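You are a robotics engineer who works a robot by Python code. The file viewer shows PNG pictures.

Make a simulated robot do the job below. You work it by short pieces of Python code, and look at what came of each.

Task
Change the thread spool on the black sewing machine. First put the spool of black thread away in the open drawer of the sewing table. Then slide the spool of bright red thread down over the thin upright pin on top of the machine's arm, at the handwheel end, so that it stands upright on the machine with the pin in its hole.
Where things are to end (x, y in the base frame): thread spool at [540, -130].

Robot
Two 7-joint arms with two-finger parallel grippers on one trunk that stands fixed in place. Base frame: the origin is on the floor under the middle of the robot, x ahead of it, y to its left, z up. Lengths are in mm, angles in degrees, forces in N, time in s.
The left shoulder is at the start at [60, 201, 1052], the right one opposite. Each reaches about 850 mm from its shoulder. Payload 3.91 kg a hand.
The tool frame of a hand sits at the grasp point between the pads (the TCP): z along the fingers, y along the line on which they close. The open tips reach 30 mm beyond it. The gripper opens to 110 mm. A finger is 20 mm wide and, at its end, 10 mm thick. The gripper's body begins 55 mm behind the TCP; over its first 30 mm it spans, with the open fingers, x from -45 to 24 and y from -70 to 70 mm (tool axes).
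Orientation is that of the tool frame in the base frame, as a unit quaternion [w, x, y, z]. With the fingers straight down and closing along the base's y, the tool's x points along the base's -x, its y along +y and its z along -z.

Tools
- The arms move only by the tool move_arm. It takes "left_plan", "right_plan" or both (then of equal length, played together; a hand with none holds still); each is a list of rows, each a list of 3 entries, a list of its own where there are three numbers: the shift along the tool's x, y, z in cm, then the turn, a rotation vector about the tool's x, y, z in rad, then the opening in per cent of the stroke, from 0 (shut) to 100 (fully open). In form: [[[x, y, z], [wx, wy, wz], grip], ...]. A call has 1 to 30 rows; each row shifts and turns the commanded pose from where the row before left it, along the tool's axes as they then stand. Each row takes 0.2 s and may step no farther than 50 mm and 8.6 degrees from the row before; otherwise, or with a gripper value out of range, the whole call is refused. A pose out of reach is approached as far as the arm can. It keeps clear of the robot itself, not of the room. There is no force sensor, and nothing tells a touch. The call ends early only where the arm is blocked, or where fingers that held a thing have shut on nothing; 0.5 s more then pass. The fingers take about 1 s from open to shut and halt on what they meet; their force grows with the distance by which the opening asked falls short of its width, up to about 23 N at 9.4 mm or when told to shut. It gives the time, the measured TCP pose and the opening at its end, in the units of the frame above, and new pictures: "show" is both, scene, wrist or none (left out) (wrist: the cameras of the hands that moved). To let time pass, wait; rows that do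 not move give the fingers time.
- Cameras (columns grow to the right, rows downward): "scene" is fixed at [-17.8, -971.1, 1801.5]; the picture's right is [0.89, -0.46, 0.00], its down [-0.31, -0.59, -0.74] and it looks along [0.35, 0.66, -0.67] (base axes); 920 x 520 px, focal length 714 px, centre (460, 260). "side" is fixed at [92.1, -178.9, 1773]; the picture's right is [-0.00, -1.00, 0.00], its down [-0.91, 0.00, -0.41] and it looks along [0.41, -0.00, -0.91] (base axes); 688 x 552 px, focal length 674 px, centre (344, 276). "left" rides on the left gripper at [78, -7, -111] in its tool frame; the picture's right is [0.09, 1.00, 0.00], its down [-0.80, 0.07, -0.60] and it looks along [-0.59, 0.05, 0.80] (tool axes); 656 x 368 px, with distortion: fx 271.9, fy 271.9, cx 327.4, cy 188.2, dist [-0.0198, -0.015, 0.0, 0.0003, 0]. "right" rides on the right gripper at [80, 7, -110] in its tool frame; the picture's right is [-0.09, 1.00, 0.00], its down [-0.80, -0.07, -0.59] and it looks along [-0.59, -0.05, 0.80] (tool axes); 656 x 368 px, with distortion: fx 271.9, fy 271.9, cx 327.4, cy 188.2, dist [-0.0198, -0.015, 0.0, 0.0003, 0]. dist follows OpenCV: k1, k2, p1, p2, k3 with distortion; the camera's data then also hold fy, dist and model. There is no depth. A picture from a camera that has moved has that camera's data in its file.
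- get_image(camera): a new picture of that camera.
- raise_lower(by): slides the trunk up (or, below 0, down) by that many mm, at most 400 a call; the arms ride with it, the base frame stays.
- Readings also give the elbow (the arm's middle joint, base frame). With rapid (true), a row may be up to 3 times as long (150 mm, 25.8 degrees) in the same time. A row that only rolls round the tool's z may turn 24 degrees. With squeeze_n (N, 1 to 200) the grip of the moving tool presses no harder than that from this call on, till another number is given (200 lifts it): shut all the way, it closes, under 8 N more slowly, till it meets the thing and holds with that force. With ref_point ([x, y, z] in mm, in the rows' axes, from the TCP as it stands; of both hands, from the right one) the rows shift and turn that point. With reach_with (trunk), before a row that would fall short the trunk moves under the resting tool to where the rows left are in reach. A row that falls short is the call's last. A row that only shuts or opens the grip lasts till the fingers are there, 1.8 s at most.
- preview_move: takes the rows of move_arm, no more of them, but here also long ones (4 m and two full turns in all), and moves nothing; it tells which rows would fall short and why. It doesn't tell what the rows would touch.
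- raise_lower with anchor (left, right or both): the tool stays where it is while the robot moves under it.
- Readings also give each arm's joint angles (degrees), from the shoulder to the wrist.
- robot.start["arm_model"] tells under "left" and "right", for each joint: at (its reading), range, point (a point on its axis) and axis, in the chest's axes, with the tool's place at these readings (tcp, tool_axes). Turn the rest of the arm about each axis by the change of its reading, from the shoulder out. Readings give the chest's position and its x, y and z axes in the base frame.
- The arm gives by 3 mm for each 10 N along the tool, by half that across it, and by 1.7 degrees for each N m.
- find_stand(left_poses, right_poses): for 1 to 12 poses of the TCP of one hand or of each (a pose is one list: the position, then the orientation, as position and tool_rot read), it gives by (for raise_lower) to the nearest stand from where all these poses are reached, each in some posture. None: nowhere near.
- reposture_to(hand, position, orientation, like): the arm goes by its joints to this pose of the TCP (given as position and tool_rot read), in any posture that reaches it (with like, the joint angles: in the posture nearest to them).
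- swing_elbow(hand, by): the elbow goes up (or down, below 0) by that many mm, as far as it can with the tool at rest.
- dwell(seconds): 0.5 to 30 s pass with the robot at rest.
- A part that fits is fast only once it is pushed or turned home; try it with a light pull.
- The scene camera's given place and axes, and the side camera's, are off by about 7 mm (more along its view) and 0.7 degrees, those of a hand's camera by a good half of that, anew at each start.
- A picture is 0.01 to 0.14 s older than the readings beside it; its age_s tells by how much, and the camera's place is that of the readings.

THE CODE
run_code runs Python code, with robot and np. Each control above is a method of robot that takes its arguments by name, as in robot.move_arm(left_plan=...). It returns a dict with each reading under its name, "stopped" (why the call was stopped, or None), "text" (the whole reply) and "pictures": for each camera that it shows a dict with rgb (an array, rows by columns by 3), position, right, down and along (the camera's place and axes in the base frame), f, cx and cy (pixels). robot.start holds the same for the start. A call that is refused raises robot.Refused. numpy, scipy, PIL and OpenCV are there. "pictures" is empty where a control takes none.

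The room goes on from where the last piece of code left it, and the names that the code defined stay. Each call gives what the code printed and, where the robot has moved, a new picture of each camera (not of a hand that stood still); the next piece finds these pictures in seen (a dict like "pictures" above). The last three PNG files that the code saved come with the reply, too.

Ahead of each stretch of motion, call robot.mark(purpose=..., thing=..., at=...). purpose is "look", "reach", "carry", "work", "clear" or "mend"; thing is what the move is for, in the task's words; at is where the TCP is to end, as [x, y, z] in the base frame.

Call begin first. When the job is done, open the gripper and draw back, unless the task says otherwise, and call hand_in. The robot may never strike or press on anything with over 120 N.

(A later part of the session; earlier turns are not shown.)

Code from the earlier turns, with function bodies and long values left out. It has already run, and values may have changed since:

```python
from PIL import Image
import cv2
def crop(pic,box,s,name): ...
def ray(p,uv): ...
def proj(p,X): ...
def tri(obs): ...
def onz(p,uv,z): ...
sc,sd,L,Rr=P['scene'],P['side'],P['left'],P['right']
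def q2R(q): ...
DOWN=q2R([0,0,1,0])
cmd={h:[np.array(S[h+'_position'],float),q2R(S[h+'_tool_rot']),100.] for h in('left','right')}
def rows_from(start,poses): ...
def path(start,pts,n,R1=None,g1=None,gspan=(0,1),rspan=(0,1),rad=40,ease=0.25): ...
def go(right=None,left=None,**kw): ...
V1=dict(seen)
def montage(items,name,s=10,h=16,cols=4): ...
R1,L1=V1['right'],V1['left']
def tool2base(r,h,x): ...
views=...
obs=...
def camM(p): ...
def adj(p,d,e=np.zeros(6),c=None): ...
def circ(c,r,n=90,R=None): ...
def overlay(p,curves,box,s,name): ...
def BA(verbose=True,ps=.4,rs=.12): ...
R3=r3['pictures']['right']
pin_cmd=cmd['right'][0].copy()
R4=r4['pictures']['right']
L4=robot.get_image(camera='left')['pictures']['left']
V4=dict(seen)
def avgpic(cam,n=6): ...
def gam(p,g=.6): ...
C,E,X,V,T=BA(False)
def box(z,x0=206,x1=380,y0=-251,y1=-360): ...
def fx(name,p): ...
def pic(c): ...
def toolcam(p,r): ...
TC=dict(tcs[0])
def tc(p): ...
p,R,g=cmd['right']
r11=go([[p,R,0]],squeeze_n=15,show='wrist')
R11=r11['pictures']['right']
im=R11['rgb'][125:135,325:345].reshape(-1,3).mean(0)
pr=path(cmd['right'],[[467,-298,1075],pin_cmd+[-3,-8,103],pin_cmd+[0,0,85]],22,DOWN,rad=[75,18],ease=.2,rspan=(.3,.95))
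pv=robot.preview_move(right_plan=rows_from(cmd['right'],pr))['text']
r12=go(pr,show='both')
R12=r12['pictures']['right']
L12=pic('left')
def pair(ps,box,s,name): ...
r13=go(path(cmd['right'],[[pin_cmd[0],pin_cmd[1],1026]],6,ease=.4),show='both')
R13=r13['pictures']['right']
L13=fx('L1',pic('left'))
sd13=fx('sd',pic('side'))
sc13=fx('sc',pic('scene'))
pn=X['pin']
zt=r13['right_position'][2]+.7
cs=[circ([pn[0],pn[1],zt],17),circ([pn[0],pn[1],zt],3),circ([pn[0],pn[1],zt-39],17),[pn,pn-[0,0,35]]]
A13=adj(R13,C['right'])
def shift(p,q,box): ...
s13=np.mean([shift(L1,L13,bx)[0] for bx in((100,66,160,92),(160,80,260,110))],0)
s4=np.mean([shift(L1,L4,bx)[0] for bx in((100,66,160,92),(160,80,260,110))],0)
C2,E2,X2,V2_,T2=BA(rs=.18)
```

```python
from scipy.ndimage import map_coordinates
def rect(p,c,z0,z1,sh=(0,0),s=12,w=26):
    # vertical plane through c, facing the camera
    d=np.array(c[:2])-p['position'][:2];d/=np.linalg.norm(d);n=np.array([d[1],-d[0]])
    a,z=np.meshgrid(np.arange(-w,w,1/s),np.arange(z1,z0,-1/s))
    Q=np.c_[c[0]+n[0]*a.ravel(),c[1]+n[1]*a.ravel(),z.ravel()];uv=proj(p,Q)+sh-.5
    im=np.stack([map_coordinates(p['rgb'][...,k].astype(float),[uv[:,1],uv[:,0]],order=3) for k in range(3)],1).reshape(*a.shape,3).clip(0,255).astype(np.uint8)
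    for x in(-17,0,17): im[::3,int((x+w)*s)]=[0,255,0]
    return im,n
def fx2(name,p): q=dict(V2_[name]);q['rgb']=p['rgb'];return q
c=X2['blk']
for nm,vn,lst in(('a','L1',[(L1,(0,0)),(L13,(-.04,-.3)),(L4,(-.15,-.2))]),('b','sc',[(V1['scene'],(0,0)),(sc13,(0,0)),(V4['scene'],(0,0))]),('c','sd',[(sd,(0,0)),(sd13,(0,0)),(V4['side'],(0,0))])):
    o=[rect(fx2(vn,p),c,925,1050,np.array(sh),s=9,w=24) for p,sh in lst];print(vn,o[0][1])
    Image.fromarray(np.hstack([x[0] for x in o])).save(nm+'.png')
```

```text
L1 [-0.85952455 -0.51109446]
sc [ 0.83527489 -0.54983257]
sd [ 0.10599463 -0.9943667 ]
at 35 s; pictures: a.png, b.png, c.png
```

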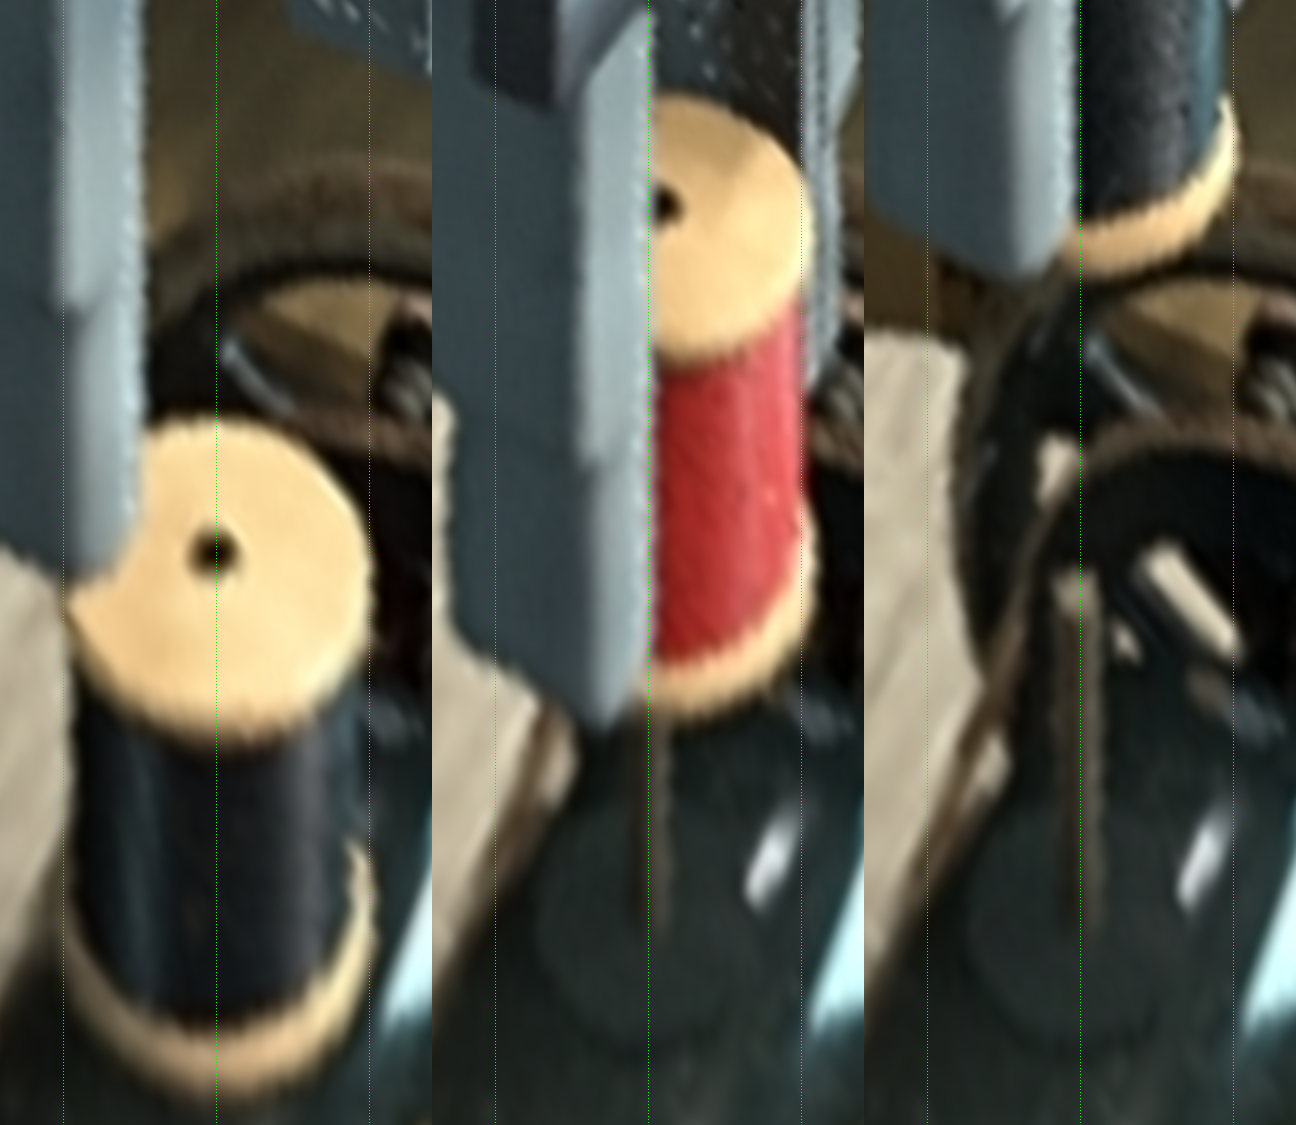

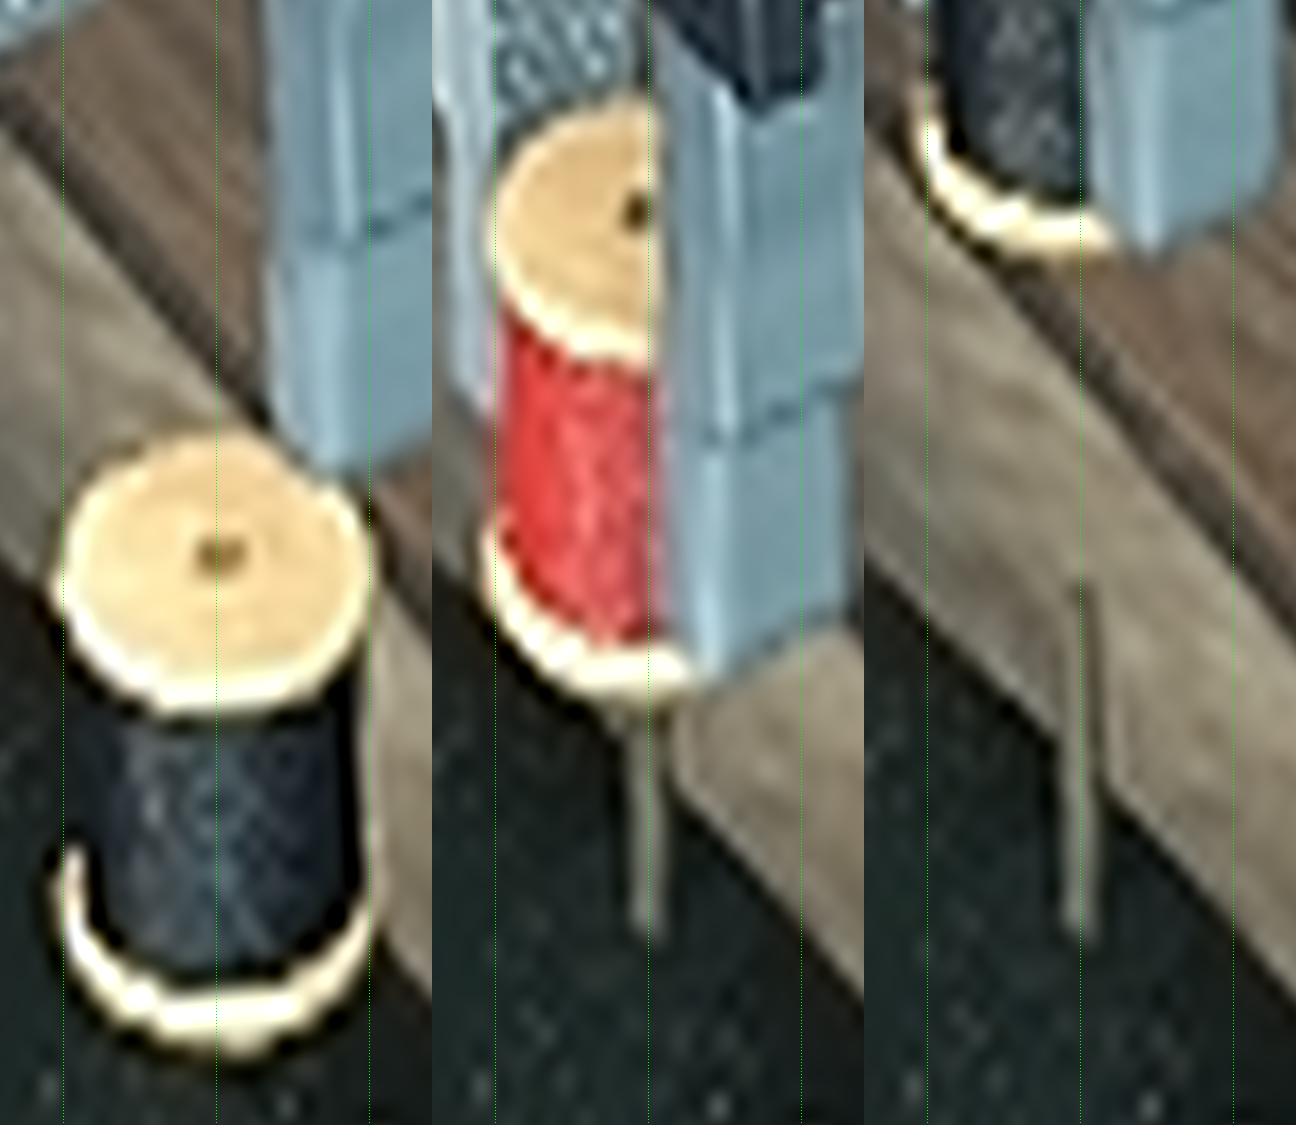

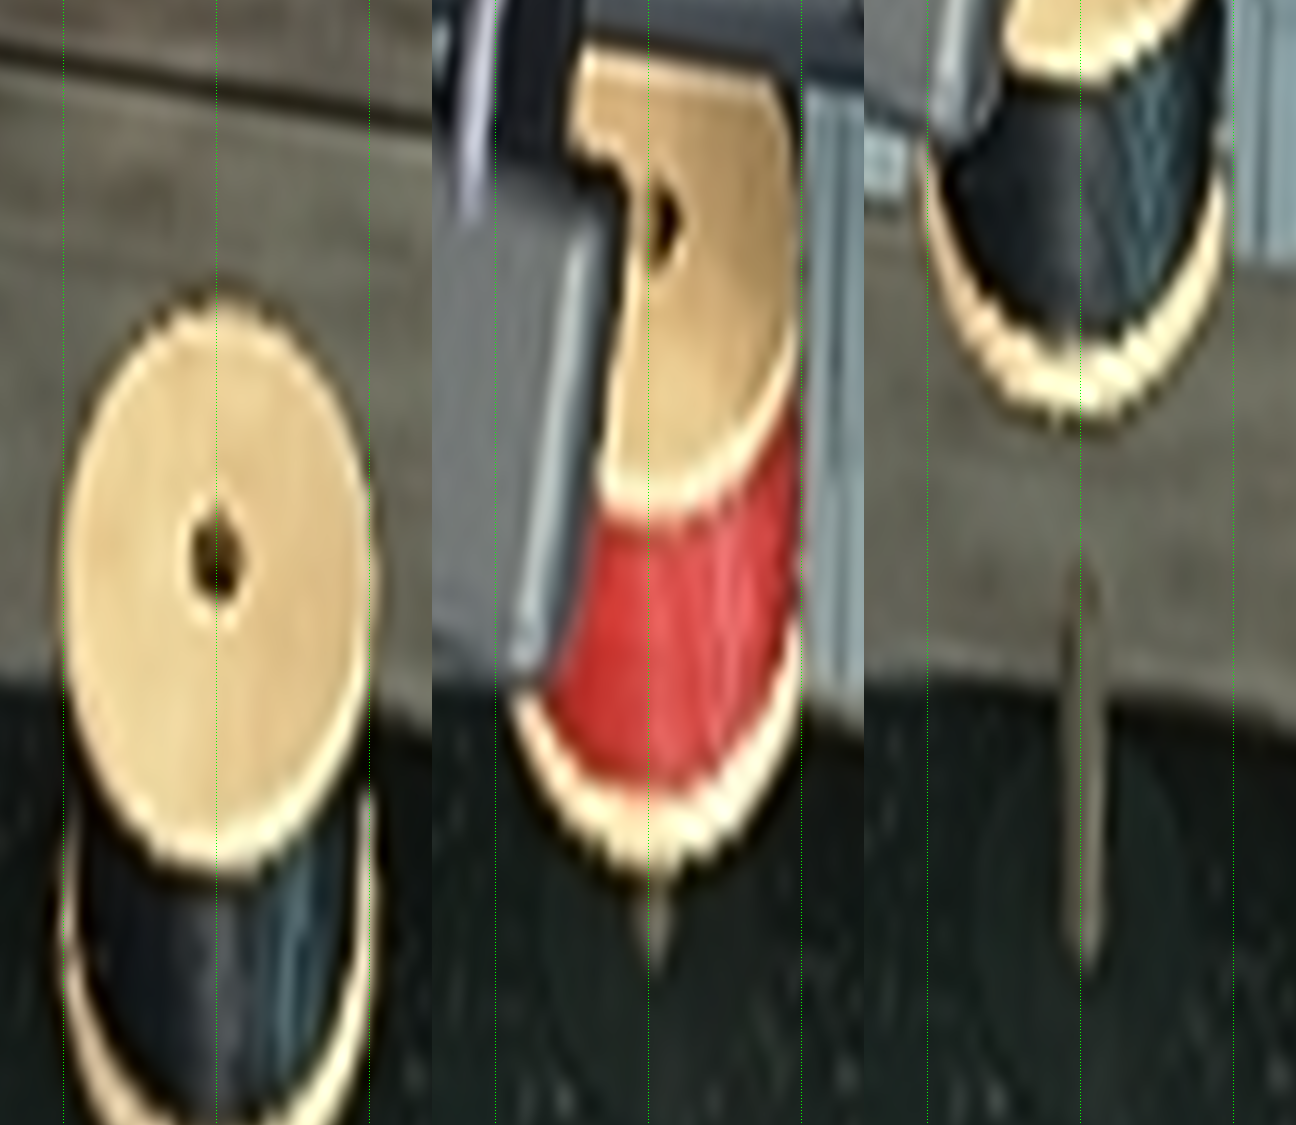

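```python
def check(tag=None):
    l,s_,d=pic('left'),pic('scene'),pic('side')
    sh=np.mean([shift(L1,l,bx)[0] for bx in((100,25,170,60),(25,45,90,100))],0);print('left shift',sh)
    for nm,vn,lst in(('a','L1',[(L1,(0,0)),(l,sh),(L13,(-.04,-.3))]),('b','sc',[(V1['scene'],(0,0)),(s_,(0,0)),(sc13,(0,0))]),('c','sd',[(sd,(0,0)),(d,(0,0)),(sd13,(0,0))])):
        Image.fromarray(np.hstack([rect(fx2(vn,p),c,925,1050,np.array(x),s=9,w=24)[0] for p,x in lst])).save(nm+'.png')
    return l,s_,d
p=cmd['right'][0]
r14=go([[p+[.7,.25,-1],DOWN,0],[p+[1.1,.4,-2.5],DOWN,0]],show='wrist')
k14=check()
```

```text
stopped None t 35.8 R [538.0, -132.8, 1024.5] [-0.001, -0.001, 1.0, 0.0] 32.9 cmd [ 539.2 -132.  1023.5] J [6.4, 42.1, 36.3, 75.9, -42.2, 81.1, 35.5] chest [1.9, -1.2, 1050.9]
left shift [ 0.08       -0.35500002]
at 36 s; pictures: scene, side, a.png, b.png, c.png
```

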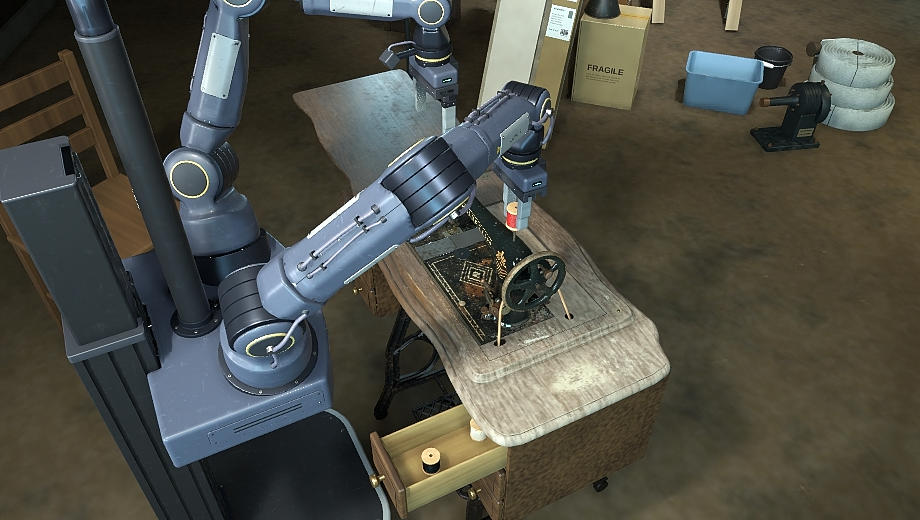

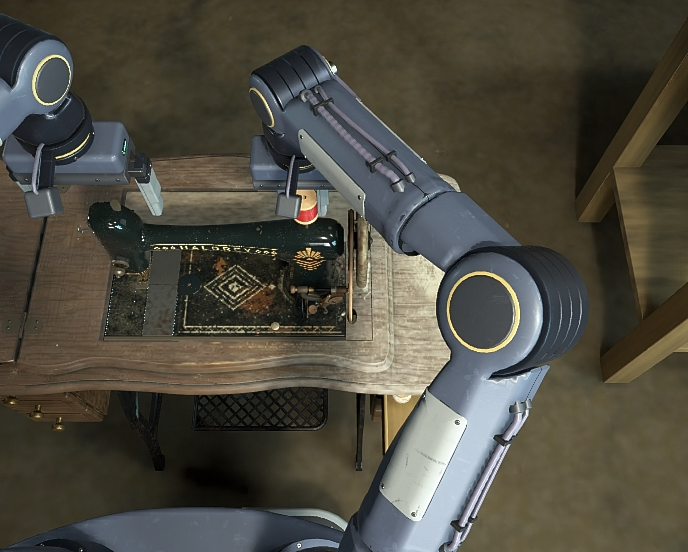

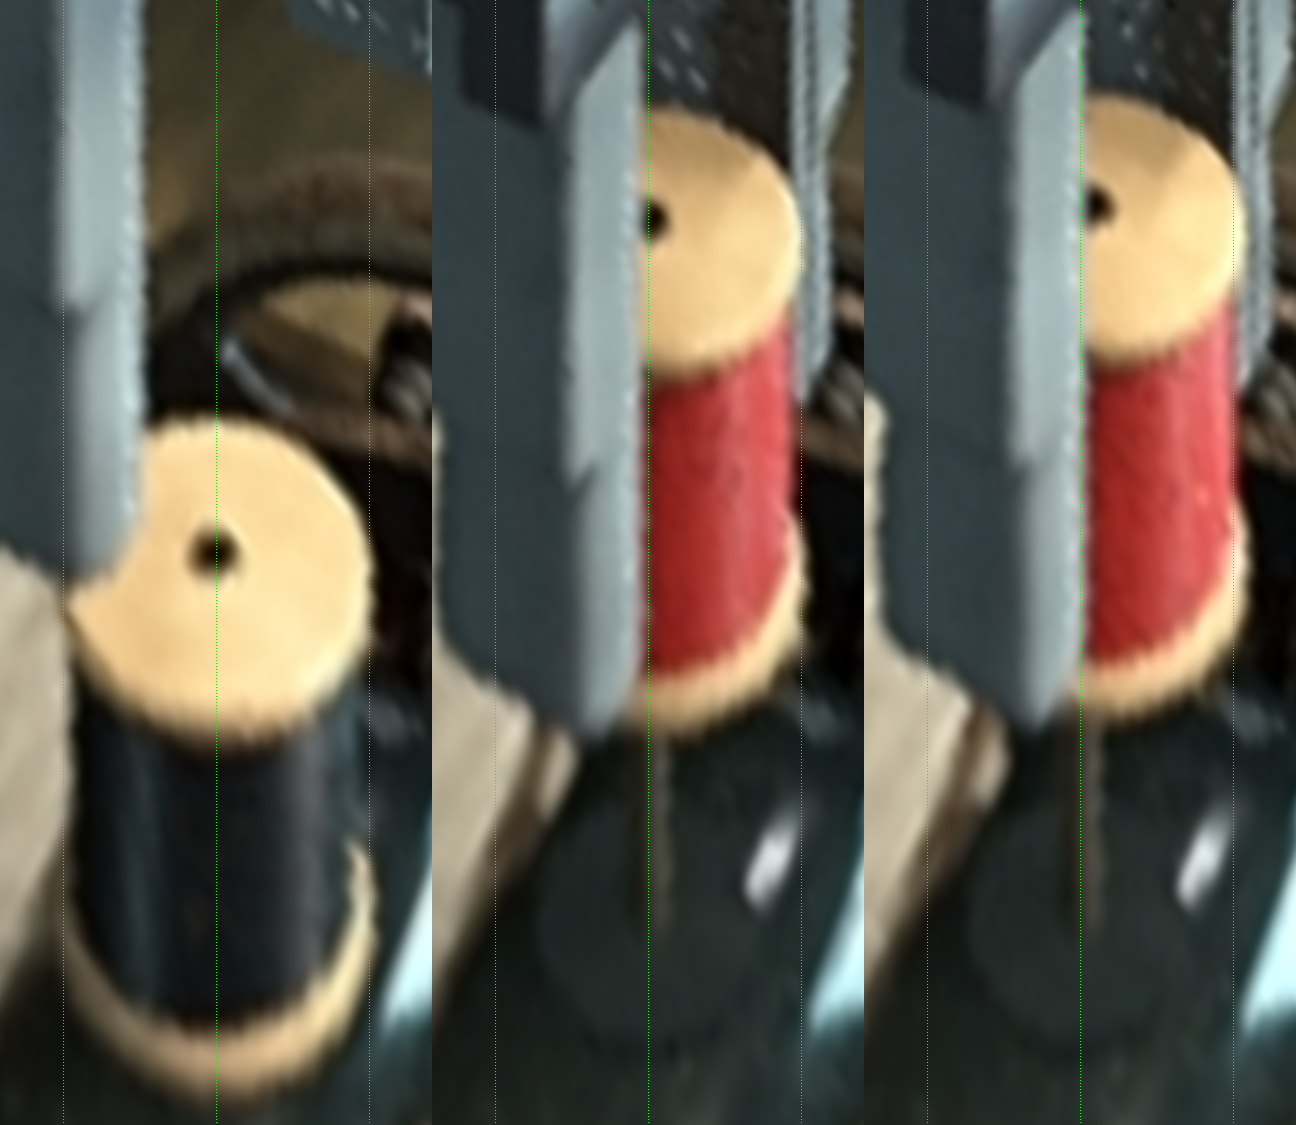

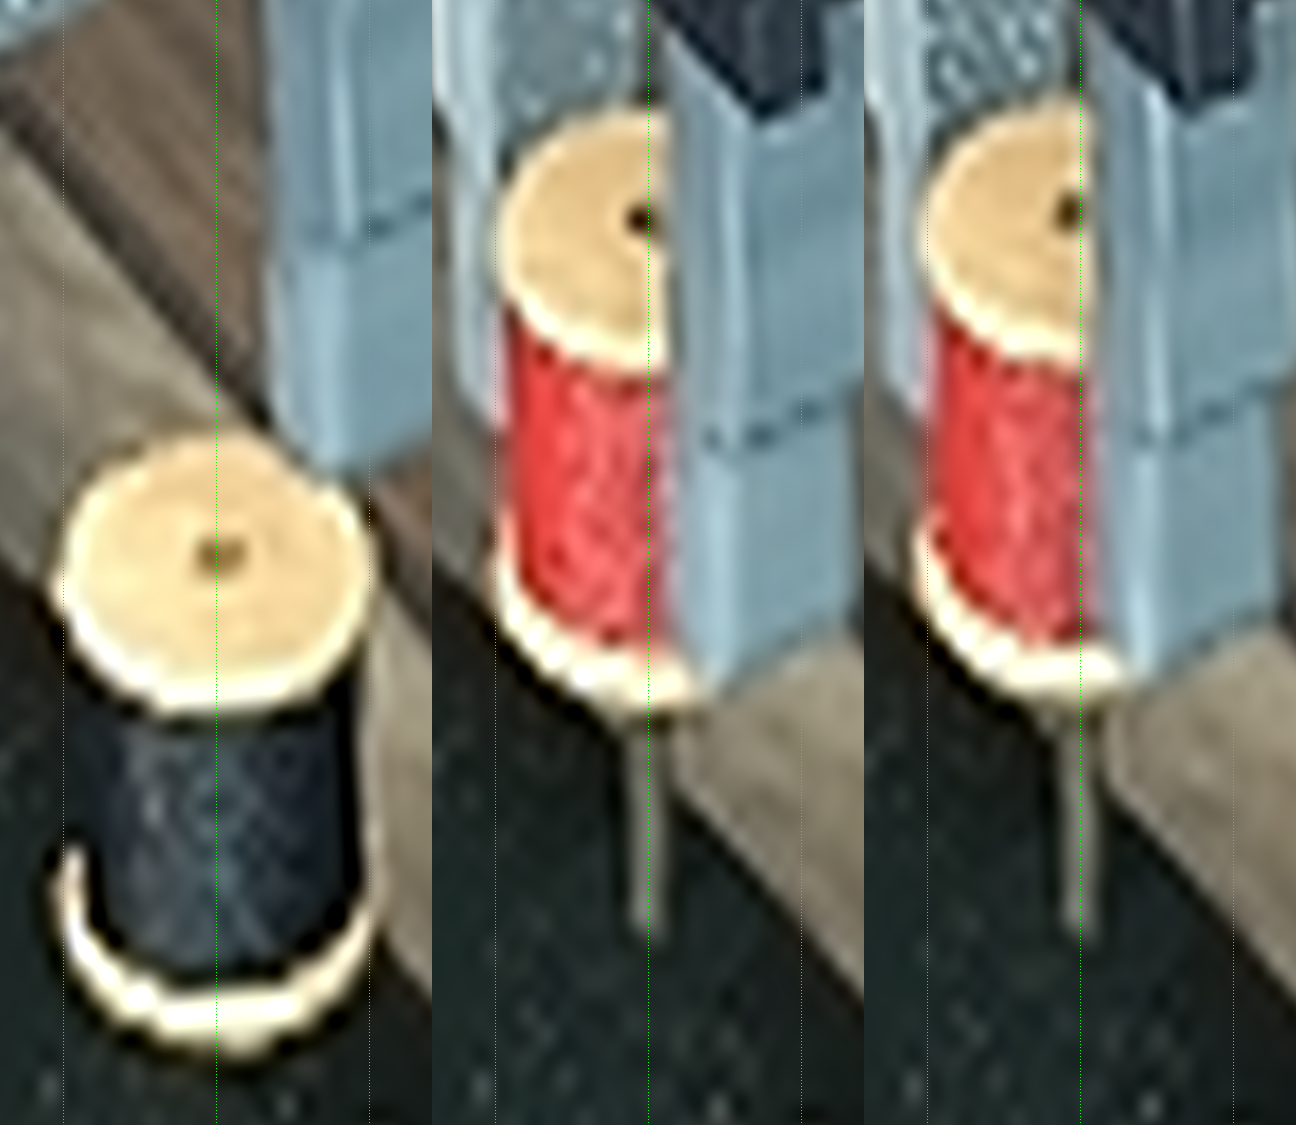

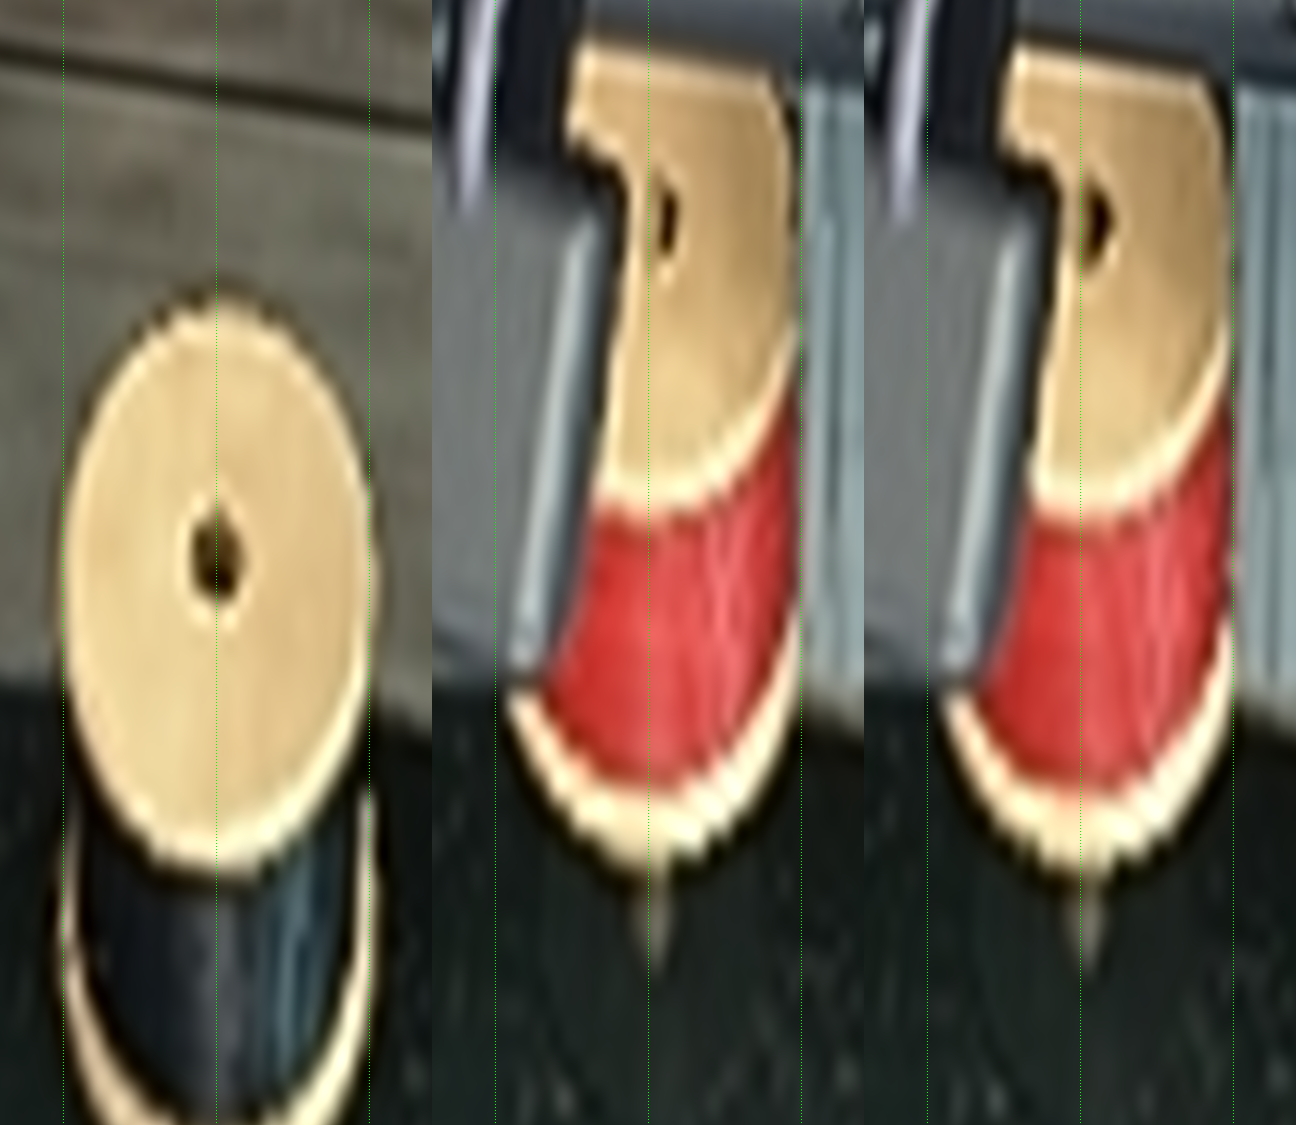

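```python
robot.mark(purpose='carry',thing='spool of bright red thread',at=[538,-132,987])
p=cmd['right'][0].copy()
r15=go(path(cmd['right'],[p+[0,0,-8]],4,ease=0),show='wrist');R15=r15['pictures']['right']
s1=shift(R13,R15,(315,135,357,190));print('in-hand shift',s1)
lag=r15['right_position'][2]-cmd['right'][0][2];print('lag',lag)
if lag<2.2 and np.abs(s1[0]).max()<.8:
    r16=go(path(cmd['right'],[[p[0],p[1],985.3]],8,ease=.3),show='wrist');R16=r16['pictures']['right']
    print(shift(R13,R16,(315,135,357,190)))
    l=pic('left');pair([R3,R16],(285,70,385,210),7,'a.png');pair([L1,l],(50,80,150,170),7,'b.png')
```

```text
stopped None t 36.9 R [537.7, -132.5, 1017.2] [-0.001, 0.0, 1.0, 0.0] 32.9 cmd [ 539.2 -132.  1015.5] J [6.7, 42.4, 35.9, 76.7, -42.5, 79.9, 35.8] chest [1.9, -1.1, 1050.8]
in-hand shift (array([-0.01,  0.  ], dtype=float32), 1.0)
lag 1.7000000000000455
stopped None t 38.7 R [538.3, -131.9, 987.5] [-0.001, 0.0, 1.0, 0.0] 32.9 cmd [ 539.2 -132.   985.3] J [7.3, 44.1, 34.5, 79.3, -43.7, 75.8, 36.8] chest [1.7, -1.0, 1050.9]
(array([0.18, 0.01], dtype=float32), 0.93)
at 39 s; pictures: scene, right, side, a.png, b.png
```

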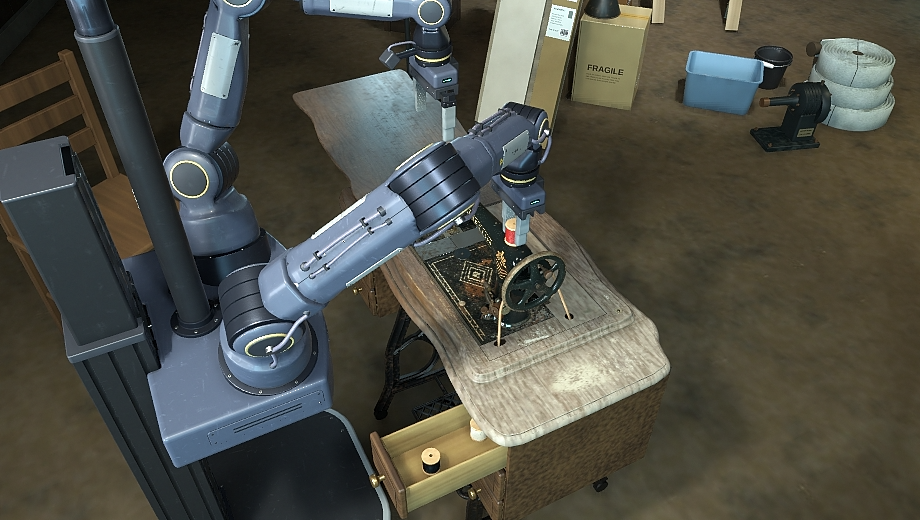

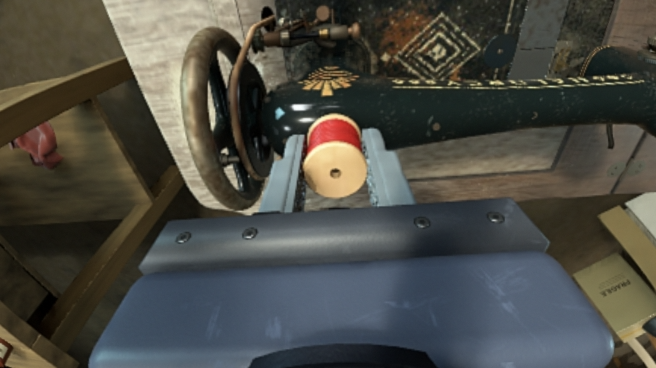

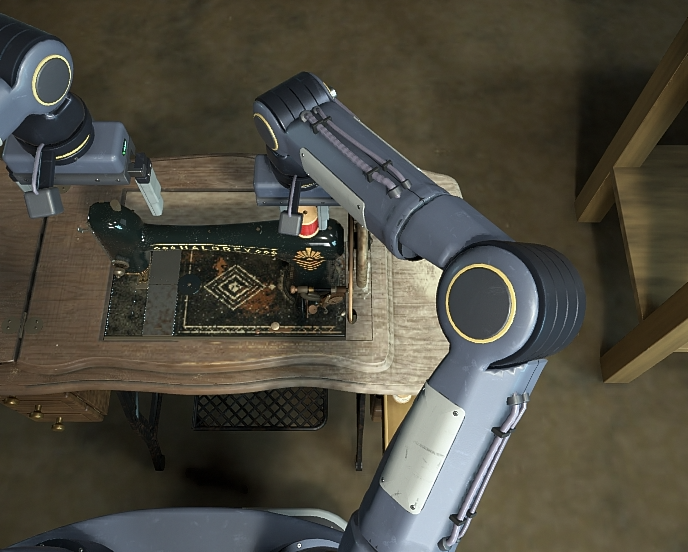

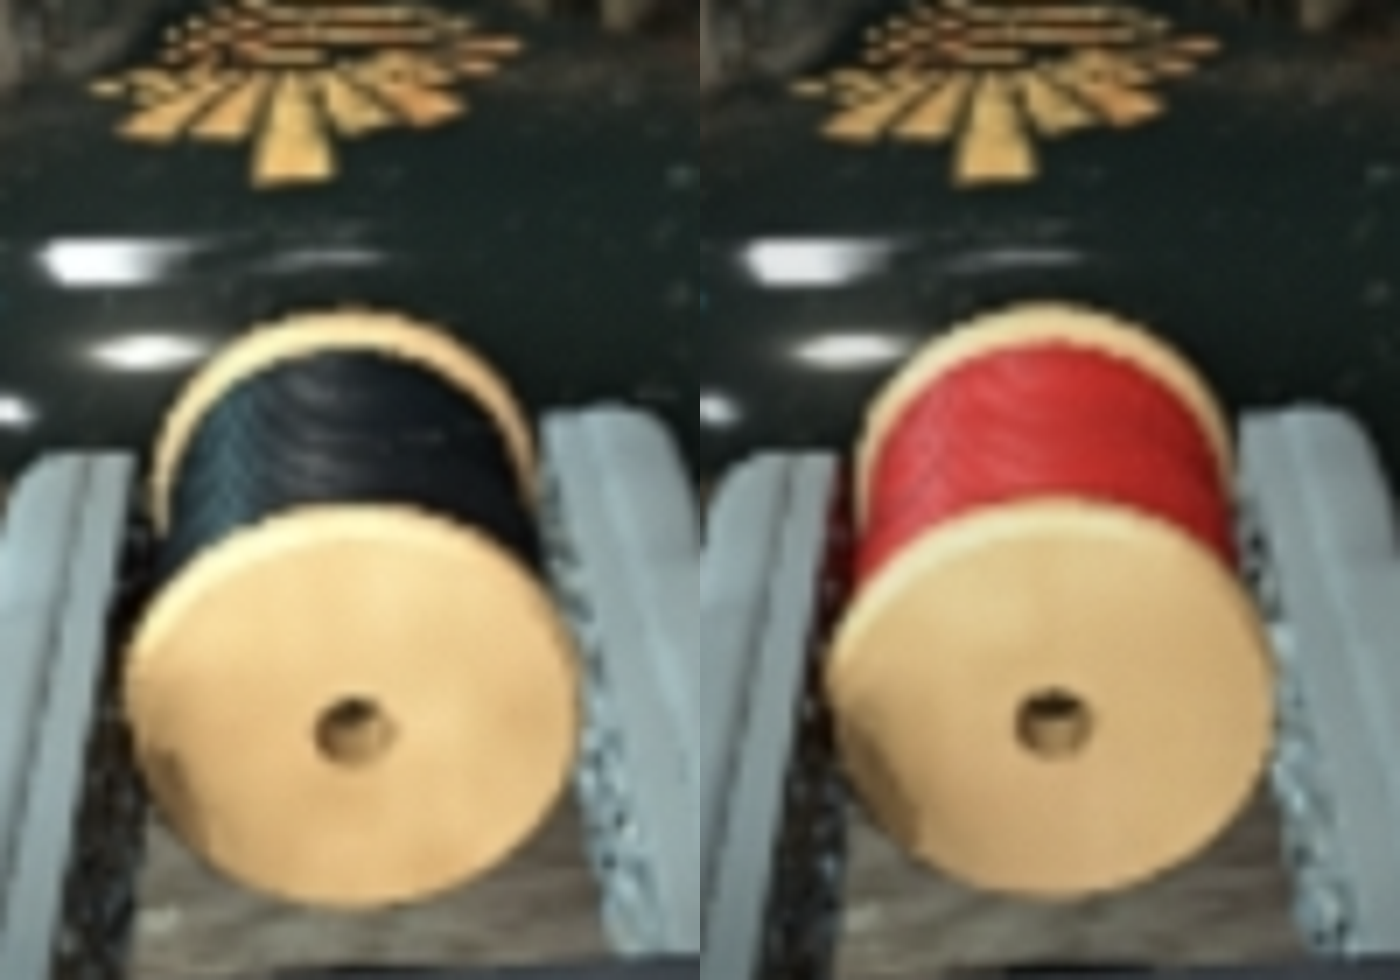

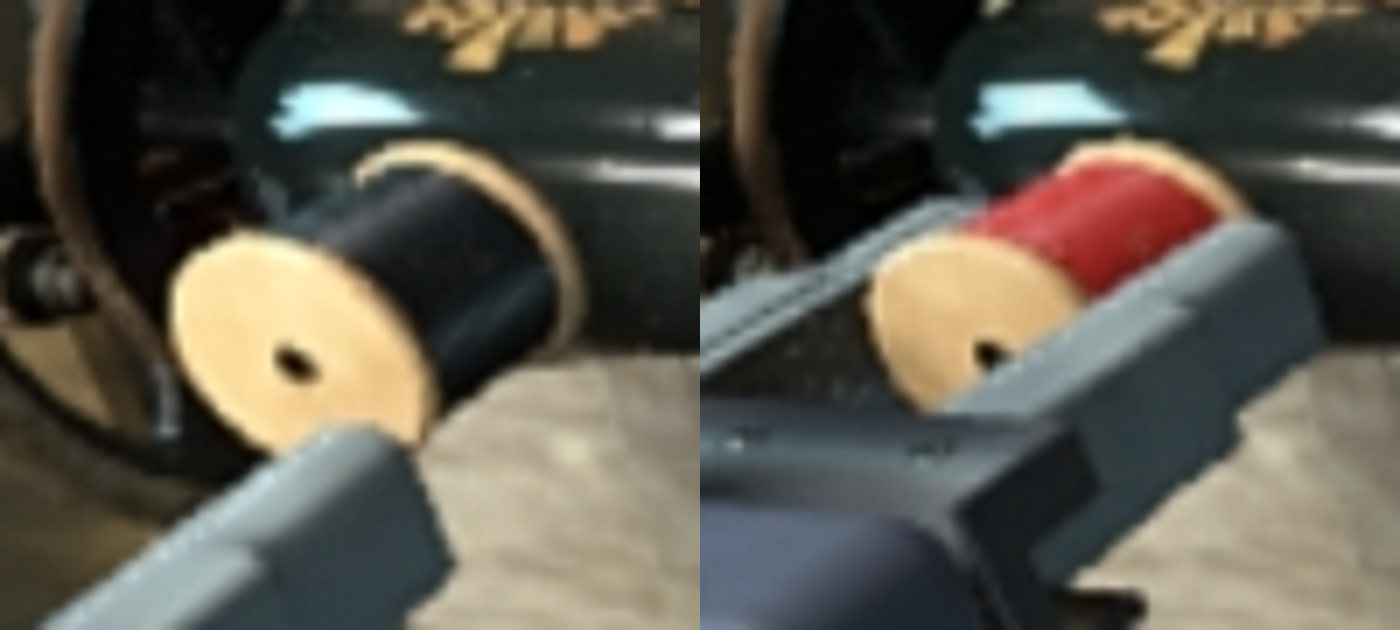

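```python
p,R,g=cmd['right']
robot.mark(purpose='clear',thing='spool of bright red thread',at=[500,-175,1140])
op=[p.copy(),R,58]
r17=go([op]+path(op,[p+[0,0,110],[500,-175,1140]],9,g1=100,gspan=(.4,1),rad=40),show='both')
l,s_,d=pic('left'),pic('scene'),pic('side')
pair([L1,l],(50,80,150,170),7,'a.png');pair([sd,d],(260,170,490,550),3,'b.png');pair([sc,s_],(460,200,600,350),5,'c.png')
print(onz(adj(r17['pictures']['right'],C['right']),proj(adj(r17['pictures']['right'],C['right']),X['blk']),988),proj(adj(r17['pictures']['right'],C['right']),X['blk']))
```

```text
stopped None t 41.8 R [499.5, -172.4, 1141.4] [-0.001, 0.0, 1.0, 0.001] 107.5 cmd [ 500. -175. 1140.] J [7.8, 29.4, 38.9, 71.3, -35.5, 94.8, 28.7] chest [1.7, -1.1, 1050.6]
[ 537.31569641 -131.38669314  988.        ] [373.27035374 120.82335357]
at 42 s; pictures: scene, right, side, a.png, b.png, c.png
```

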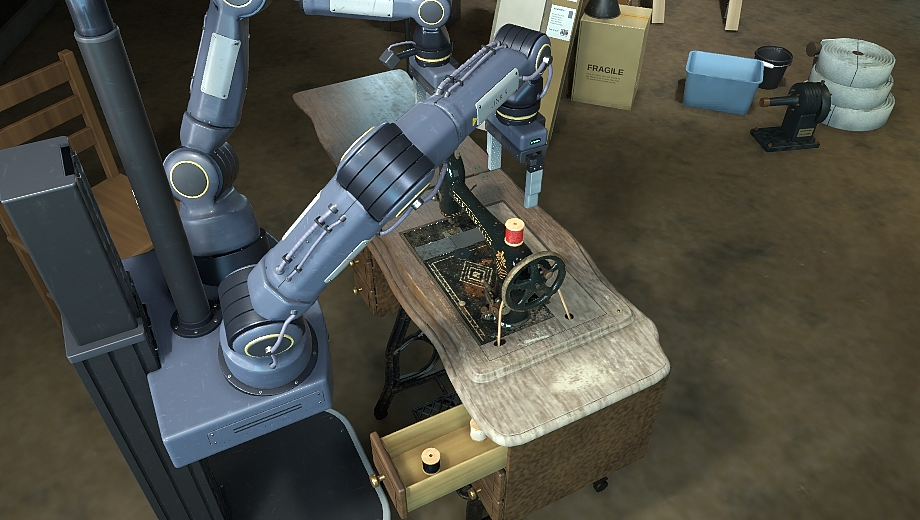

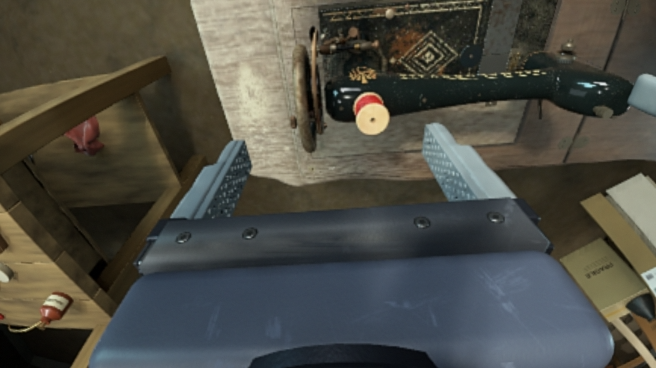

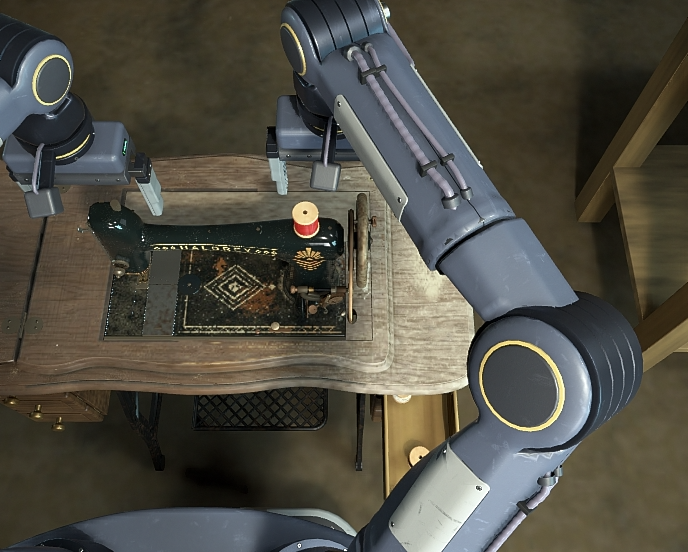

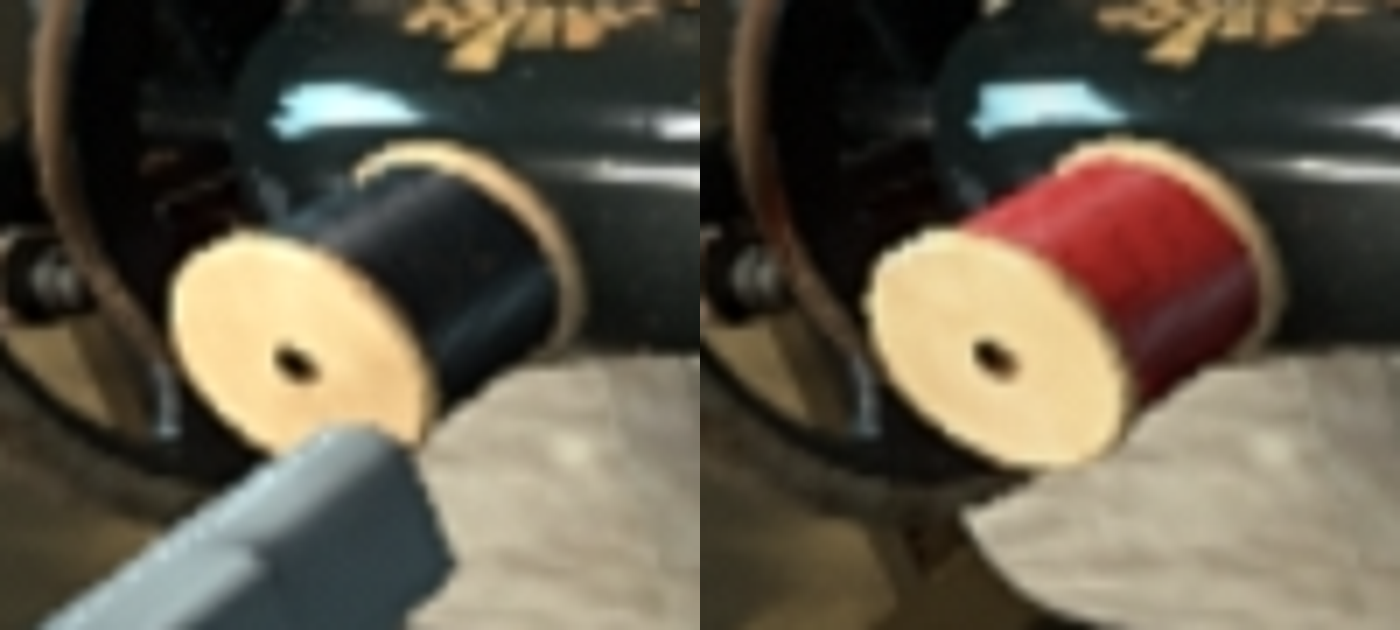

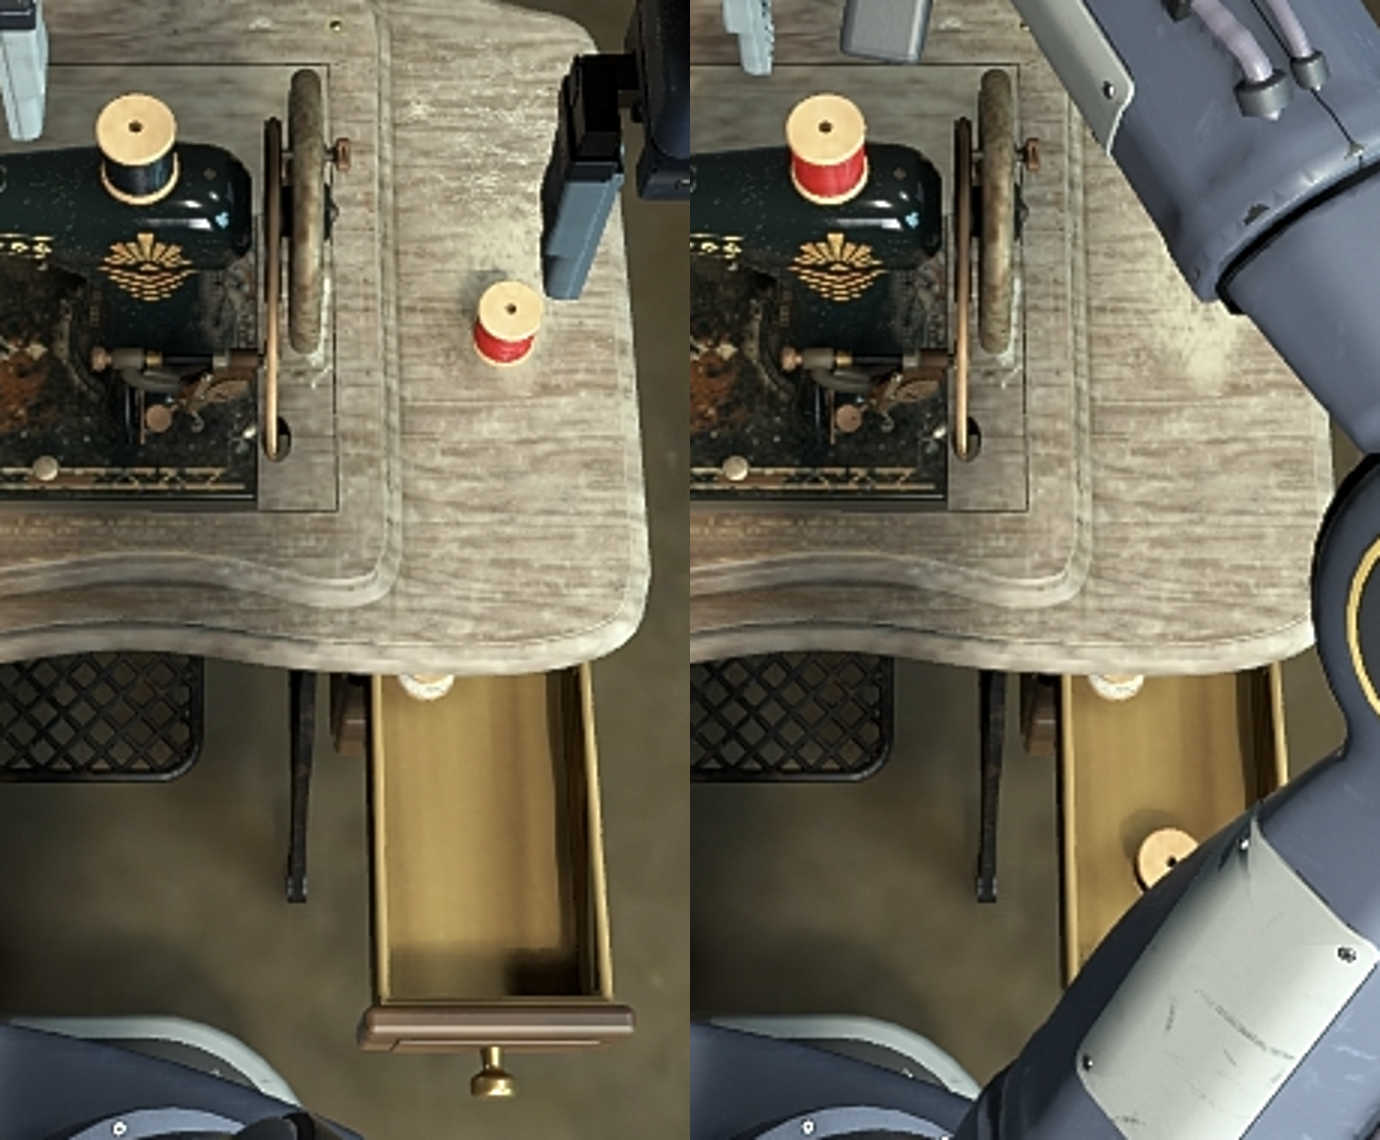

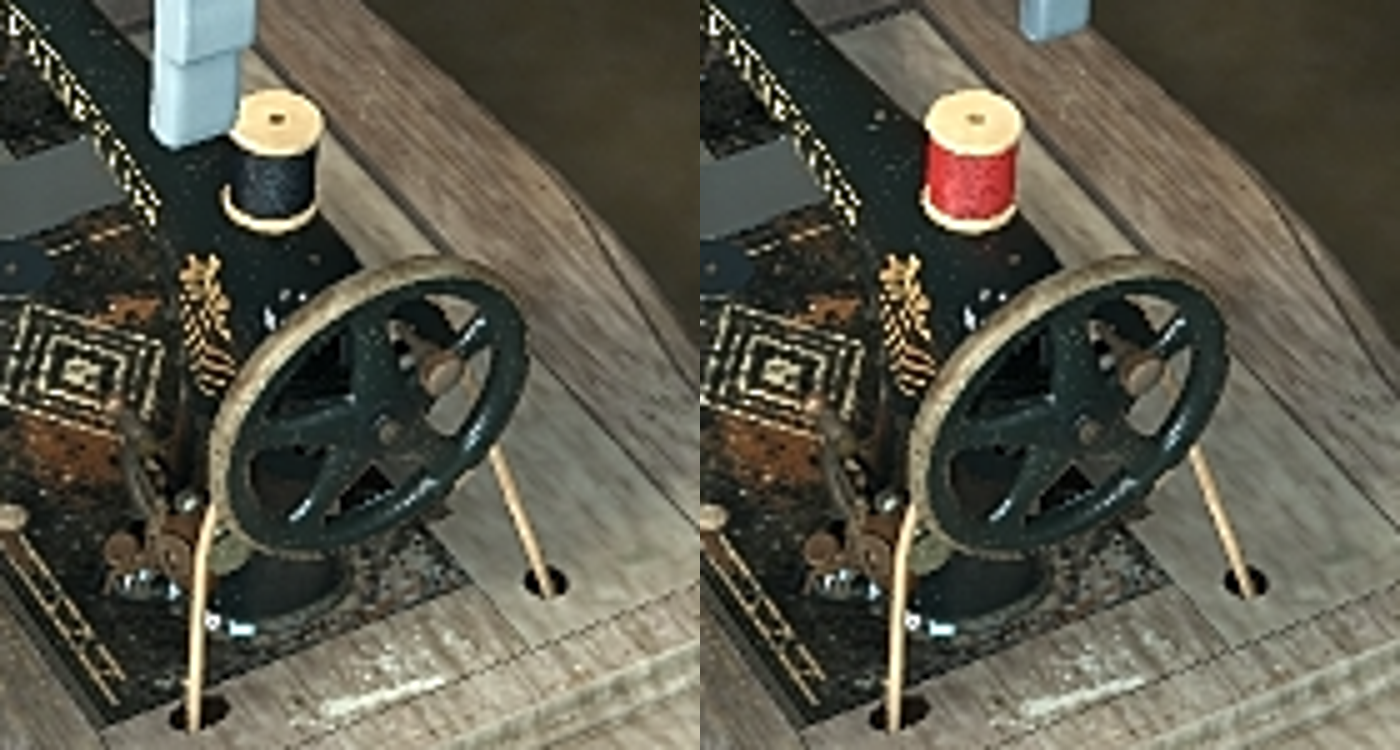

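Request:
hand_in()

```text
Handed in.
```

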